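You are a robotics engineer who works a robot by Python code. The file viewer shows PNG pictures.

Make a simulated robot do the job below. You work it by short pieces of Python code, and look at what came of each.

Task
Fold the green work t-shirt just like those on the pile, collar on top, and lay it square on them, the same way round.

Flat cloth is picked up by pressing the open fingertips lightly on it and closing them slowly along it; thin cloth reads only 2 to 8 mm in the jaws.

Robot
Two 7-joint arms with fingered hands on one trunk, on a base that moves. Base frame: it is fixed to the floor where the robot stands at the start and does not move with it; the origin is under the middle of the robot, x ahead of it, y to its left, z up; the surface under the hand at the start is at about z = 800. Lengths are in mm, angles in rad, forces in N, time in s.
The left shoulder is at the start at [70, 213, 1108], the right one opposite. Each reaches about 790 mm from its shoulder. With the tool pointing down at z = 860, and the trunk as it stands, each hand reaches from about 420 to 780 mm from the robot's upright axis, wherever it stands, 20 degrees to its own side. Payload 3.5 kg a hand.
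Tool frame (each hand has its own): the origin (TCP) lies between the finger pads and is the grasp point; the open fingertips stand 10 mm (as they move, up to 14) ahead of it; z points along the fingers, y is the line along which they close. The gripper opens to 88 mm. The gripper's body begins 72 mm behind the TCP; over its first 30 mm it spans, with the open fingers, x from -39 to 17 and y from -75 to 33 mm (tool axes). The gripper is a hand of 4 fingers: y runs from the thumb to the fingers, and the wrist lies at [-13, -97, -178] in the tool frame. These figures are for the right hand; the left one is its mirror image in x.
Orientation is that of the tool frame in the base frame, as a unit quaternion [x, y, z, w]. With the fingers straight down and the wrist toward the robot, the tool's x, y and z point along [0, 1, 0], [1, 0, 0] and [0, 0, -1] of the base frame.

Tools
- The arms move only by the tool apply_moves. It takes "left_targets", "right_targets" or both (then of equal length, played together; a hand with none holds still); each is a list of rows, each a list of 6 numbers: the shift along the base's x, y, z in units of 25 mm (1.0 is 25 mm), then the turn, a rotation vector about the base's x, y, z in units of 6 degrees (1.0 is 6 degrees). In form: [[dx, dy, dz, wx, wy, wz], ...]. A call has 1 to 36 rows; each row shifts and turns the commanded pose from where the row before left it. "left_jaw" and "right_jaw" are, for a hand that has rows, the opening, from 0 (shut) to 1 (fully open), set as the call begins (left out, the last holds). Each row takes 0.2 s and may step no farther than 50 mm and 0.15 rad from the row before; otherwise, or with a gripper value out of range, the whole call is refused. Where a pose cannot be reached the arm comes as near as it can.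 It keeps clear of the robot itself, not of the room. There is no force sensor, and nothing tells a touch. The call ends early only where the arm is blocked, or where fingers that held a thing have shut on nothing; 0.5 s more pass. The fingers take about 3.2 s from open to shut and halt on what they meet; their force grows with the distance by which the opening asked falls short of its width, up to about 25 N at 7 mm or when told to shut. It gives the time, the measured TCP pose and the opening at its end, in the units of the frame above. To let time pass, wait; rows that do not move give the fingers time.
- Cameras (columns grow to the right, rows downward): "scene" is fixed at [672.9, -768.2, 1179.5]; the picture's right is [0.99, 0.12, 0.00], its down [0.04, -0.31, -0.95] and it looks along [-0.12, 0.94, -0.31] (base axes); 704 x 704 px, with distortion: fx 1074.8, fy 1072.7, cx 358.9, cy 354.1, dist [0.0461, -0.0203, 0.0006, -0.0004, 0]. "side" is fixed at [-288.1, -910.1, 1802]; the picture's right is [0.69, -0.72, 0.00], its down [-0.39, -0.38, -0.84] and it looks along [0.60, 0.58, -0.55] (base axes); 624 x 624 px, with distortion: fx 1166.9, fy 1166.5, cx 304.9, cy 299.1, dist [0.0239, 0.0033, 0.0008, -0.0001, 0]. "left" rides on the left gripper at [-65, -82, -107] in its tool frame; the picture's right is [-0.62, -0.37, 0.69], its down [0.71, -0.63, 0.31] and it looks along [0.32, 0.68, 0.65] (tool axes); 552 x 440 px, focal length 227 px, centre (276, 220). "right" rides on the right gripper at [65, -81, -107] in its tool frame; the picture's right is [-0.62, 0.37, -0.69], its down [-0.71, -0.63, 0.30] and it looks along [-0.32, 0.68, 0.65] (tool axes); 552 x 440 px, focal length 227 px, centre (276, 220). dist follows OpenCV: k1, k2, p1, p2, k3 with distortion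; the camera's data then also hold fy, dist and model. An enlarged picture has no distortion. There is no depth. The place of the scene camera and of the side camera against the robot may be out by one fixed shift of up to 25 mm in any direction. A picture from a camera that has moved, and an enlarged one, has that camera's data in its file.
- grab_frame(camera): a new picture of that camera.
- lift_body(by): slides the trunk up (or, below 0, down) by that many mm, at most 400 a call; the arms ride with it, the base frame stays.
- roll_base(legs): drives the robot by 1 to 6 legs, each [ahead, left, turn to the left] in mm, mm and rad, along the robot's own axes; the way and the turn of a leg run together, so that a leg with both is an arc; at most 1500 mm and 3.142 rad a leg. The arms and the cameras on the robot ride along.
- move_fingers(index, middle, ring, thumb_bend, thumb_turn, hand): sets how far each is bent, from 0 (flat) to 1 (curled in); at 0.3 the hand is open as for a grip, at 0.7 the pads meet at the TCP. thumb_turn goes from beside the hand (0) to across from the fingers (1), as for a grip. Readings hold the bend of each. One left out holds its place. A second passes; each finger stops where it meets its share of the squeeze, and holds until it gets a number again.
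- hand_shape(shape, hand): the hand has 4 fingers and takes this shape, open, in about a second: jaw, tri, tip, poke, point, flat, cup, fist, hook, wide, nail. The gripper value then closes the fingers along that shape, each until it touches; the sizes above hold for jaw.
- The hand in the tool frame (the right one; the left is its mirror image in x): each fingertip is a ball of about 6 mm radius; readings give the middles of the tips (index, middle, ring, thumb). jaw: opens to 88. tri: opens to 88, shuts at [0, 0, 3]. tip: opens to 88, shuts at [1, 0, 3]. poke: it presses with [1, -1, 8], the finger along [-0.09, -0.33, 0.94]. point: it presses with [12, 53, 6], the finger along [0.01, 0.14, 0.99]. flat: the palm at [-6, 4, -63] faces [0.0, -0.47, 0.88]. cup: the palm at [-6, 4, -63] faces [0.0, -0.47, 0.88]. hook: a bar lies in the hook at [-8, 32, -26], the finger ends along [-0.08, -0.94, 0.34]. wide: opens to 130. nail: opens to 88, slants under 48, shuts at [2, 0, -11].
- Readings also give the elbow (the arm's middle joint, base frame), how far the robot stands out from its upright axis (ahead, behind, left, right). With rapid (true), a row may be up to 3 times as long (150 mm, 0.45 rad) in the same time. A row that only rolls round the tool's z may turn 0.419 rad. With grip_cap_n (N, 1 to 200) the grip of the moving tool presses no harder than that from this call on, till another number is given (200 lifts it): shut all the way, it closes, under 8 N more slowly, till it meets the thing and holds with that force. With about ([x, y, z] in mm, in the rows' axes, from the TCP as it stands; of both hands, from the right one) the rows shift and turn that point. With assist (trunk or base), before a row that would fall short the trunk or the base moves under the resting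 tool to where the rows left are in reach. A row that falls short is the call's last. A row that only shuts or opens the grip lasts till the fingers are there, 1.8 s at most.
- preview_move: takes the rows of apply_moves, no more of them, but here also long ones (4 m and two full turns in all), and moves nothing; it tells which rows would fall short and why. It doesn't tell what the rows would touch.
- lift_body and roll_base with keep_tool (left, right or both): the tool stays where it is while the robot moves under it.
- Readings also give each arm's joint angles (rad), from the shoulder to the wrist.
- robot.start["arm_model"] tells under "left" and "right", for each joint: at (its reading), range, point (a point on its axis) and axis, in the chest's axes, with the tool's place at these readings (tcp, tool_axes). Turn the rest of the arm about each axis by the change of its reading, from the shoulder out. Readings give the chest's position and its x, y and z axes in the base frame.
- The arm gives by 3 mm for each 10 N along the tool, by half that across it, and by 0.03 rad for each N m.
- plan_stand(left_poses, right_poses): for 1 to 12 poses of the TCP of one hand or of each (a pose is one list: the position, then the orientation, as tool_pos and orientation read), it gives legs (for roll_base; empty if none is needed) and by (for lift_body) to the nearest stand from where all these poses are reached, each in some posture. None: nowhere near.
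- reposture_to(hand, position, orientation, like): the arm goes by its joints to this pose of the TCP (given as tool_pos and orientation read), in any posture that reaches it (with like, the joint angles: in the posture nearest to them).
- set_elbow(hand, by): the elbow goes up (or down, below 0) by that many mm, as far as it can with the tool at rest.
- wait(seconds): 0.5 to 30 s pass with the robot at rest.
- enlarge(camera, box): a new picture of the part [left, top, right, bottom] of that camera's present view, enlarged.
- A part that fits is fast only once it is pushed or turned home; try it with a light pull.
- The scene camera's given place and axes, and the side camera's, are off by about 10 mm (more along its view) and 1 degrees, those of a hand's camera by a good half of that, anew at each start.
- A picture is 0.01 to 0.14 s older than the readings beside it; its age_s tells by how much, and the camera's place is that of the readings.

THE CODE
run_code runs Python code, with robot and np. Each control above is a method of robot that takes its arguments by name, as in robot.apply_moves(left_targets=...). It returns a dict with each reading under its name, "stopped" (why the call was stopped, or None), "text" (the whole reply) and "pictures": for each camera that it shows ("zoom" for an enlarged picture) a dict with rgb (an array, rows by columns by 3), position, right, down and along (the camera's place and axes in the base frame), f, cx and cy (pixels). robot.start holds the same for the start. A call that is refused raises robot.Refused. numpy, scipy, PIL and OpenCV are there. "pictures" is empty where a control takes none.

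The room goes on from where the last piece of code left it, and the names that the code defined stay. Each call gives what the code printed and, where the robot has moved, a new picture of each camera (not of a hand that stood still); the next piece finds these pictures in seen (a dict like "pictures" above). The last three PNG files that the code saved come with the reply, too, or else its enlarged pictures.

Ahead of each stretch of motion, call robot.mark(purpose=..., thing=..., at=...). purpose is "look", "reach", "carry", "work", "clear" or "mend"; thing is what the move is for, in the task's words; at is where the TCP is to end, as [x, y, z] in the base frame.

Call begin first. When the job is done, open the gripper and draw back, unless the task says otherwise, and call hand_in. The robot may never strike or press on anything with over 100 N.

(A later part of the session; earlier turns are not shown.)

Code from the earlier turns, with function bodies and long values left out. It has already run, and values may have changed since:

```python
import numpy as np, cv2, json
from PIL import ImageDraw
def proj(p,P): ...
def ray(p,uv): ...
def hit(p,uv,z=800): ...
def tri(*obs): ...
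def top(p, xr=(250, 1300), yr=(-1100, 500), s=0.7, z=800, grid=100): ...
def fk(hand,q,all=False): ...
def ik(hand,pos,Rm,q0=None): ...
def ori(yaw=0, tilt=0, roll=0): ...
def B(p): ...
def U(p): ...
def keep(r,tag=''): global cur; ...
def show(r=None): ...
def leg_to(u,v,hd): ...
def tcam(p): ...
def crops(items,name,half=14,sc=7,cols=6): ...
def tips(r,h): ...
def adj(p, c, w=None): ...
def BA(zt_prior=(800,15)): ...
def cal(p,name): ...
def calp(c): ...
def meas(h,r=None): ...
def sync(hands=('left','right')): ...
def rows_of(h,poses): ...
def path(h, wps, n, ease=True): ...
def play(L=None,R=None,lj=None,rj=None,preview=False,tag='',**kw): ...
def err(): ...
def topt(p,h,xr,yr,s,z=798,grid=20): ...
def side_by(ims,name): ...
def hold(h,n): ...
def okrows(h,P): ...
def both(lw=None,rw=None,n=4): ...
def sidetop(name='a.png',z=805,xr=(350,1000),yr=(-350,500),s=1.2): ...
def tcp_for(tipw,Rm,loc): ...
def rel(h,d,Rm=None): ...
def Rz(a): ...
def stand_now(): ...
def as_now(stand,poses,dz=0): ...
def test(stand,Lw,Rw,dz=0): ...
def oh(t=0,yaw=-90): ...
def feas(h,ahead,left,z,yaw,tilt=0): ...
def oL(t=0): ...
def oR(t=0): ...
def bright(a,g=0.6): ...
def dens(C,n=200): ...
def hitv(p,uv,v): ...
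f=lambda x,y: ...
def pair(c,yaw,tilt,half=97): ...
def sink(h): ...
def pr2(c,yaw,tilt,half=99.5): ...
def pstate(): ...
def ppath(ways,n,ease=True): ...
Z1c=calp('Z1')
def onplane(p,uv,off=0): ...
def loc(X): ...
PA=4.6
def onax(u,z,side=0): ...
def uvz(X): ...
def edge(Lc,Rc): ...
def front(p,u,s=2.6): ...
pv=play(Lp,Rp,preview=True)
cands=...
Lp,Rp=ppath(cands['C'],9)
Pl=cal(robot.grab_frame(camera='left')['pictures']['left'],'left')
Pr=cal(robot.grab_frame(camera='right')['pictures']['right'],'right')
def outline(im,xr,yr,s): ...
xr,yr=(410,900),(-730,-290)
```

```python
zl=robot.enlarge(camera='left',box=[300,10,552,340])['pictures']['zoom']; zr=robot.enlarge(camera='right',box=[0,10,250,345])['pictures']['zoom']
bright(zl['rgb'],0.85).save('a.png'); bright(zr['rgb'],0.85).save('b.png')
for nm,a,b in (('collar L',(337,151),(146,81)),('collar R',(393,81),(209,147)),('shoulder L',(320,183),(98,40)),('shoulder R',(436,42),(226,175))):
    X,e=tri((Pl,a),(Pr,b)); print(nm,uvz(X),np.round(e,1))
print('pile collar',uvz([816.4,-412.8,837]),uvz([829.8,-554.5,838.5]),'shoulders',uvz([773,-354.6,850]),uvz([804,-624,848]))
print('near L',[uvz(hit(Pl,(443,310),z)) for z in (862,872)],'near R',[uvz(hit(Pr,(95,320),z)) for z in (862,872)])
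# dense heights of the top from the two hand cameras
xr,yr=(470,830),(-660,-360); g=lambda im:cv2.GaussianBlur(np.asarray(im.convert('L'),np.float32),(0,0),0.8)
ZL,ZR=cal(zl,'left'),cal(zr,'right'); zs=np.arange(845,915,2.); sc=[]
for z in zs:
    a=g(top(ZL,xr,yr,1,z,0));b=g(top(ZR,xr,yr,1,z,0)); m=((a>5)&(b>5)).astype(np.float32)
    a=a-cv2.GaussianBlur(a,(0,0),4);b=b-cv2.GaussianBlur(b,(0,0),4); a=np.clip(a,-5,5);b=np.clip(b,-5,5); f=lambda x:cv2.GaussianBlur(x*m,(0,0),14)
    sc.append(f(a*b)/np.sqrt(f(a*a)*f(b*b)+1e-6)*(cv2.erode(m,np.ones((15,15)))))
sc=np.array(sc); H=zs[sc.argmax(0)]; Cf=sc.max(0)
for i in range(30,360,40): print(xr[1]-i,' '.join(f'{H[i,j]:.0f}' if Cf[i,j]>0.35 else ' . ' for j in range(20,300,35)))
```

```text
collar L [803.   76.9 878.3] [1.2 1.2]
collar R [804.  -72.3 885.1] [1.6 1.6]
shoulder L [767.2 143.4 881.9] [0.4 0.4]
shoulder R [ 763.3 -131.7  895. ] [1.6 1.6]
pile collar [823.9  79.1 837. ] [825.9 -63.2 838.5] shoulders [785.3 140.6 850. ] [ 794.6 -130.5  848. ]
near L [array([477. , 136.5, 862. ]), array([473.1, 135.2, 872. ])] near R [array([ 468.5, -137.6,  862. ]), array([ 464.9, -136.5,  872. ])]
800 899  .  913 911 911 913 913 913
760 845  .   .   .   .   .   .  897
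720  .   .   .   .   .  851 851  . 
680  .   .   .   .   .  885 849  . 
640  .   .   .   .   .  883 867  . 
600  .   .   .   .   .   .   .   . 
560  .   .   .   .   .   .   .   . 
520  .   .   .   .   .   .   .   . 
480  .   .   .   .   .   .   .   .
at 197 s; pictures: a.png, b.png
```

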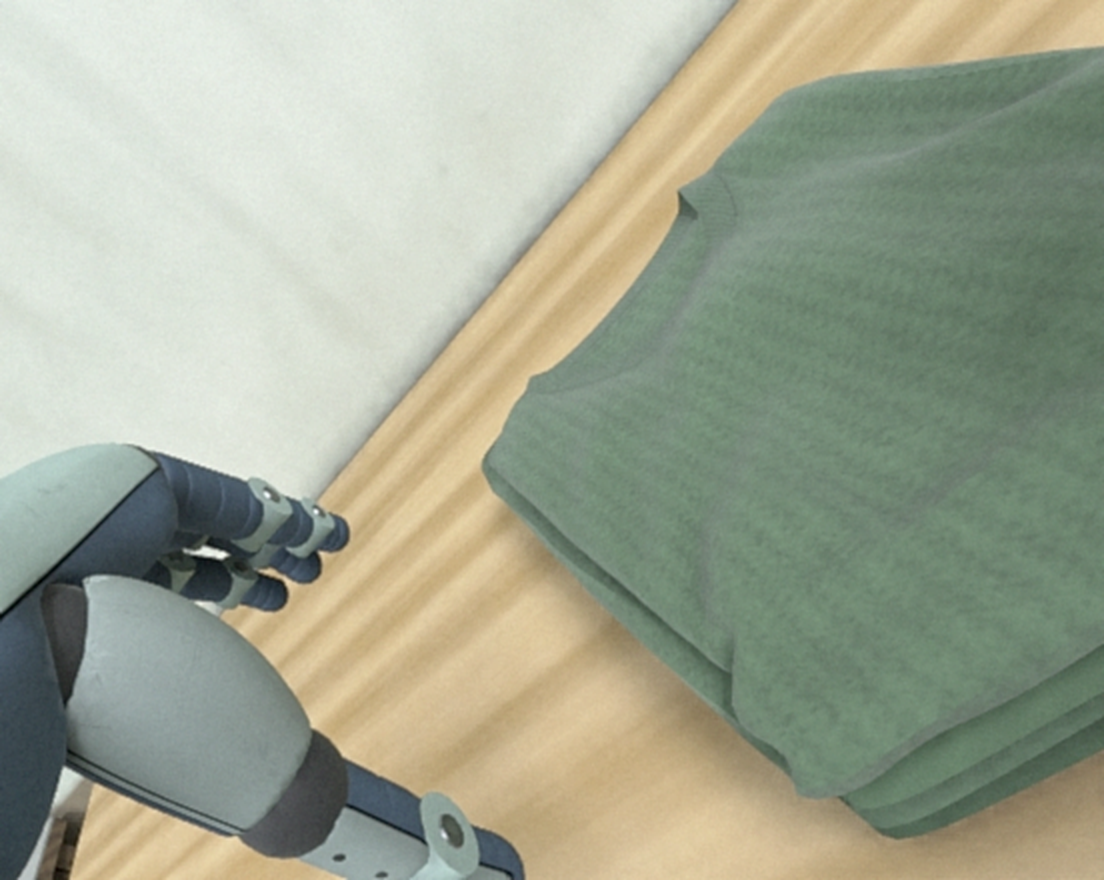

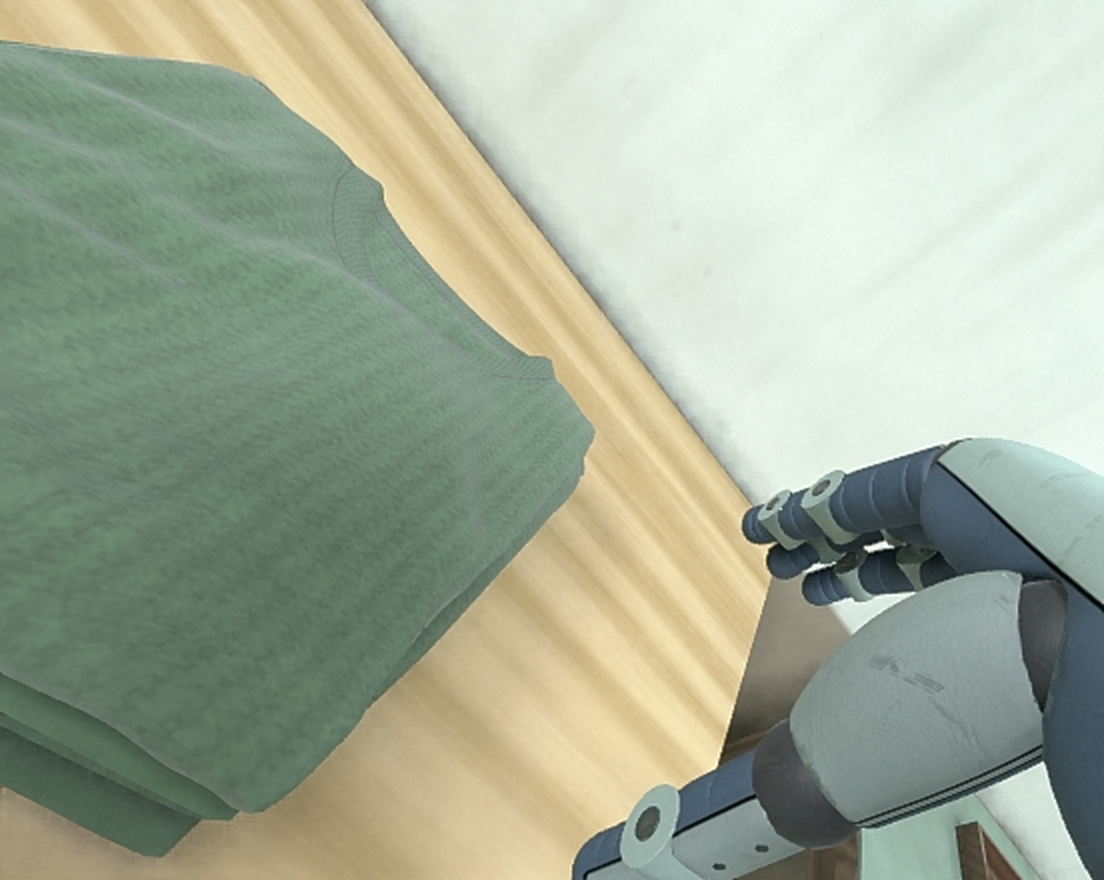

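```python
a=robot.grab_frame(camera='right')['pictures']['right']['rgb'].astype(float)
print('change since the hands rose',np.abs(cv2.GaussianBlur(a,(0,0),2)-cv2.GaussianBlur(Pr['rgb'].astype(float),(0,0),2)).max())
print('pile bottom corner now',uvz(hit(Pr,(60,336),803)),'before',uvz(hit(Z1c,(343,397),803)))
robot.enlarge(camera='side',box=[510,530,624,624])
```

```text
change since the hands rose 22.412168942806062
pile bottom corner now [ 463.1 -130.1  803. ] before [ 466.8 -141.7  803. ]
at 199 s; pictures: 516_zoom.png
```

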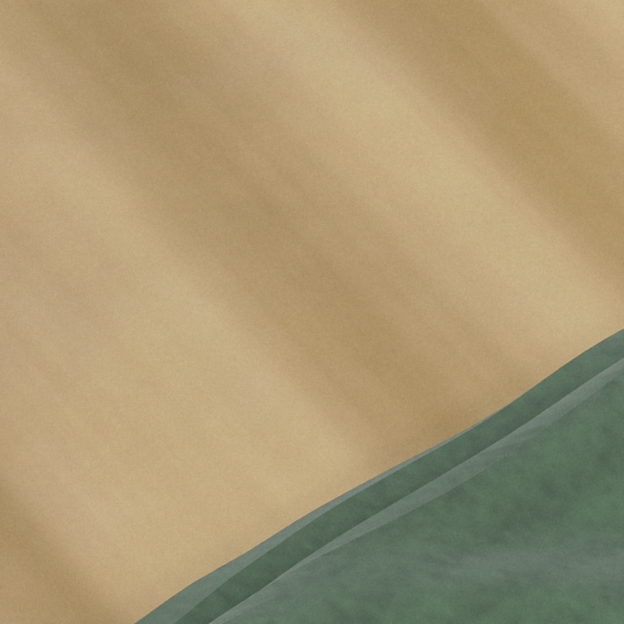

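```python
D=np.abs(cv2.GaussianBlur(a,(0,0),2)-cv2.GaussianBlur(Pr['rgb'].astype(float),(0,0),2)).max(2)
ys,xs=np.where(D>10); print(len(xs),xs.min(),xs.max(),ys.min(),ys.max(),'on the shirt',D[20:320,0:205].max())
```

```text
183870 0 551 0 439 on the shirt 19.579900856987763
at 199 s; pictures: none, as the robot has not moved
```

```python
from PIL import Image
ims={}
for c in ["scene","side","left","right"]:
    r=robot.grab_frame(camera=c)
    ims[c]=r["pictures"][c]["rgb"]
print(r["text"][:1500])
Image.fromarray(ims["scene"]).save("f_scene.png")
Image.fromarray(ims["side"]).save("f_side.png")
Image.fromarray(np.hstack([ims["left"],ims["right"]])).save("f_hands.png")
```

```text
taken
at 203 s; pictures: f_scene.png, f_side.png, f_hands.png
```

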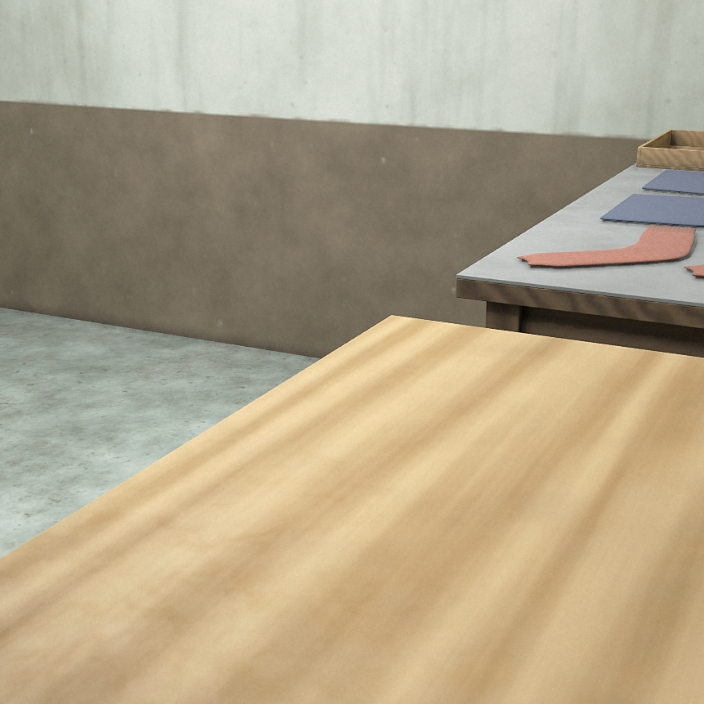

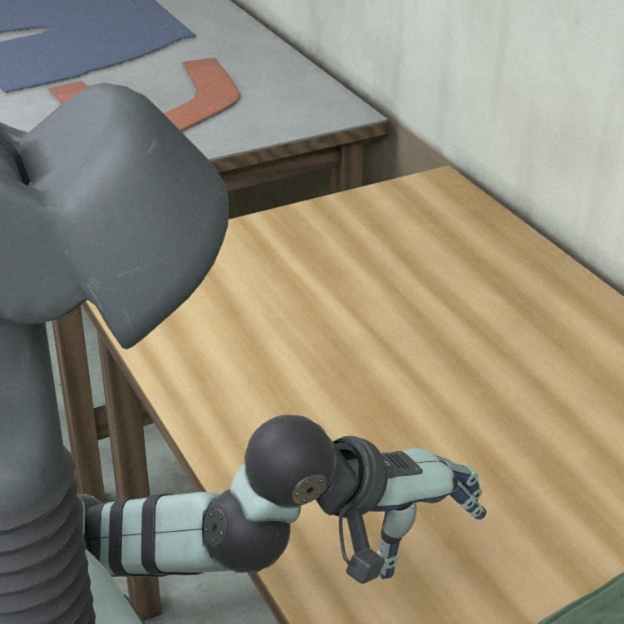

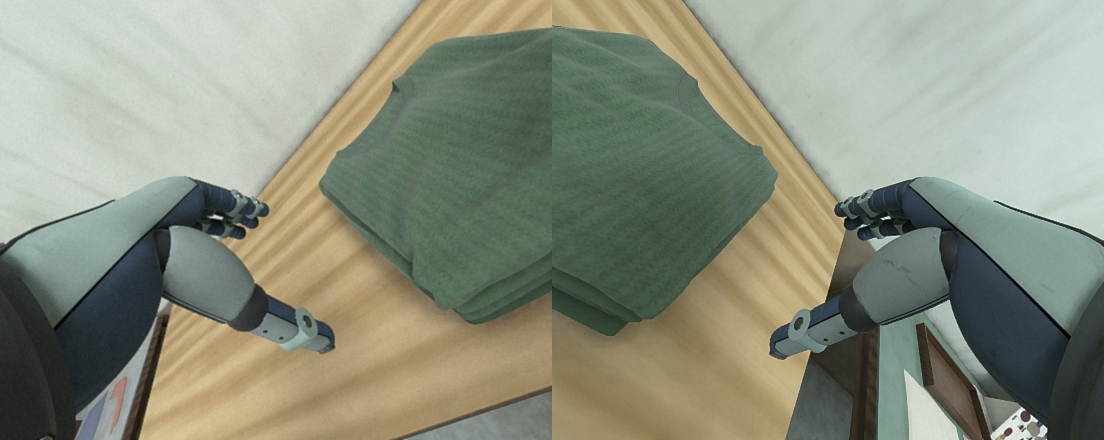

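Request:
hand_in()

```text
Handed in.
```

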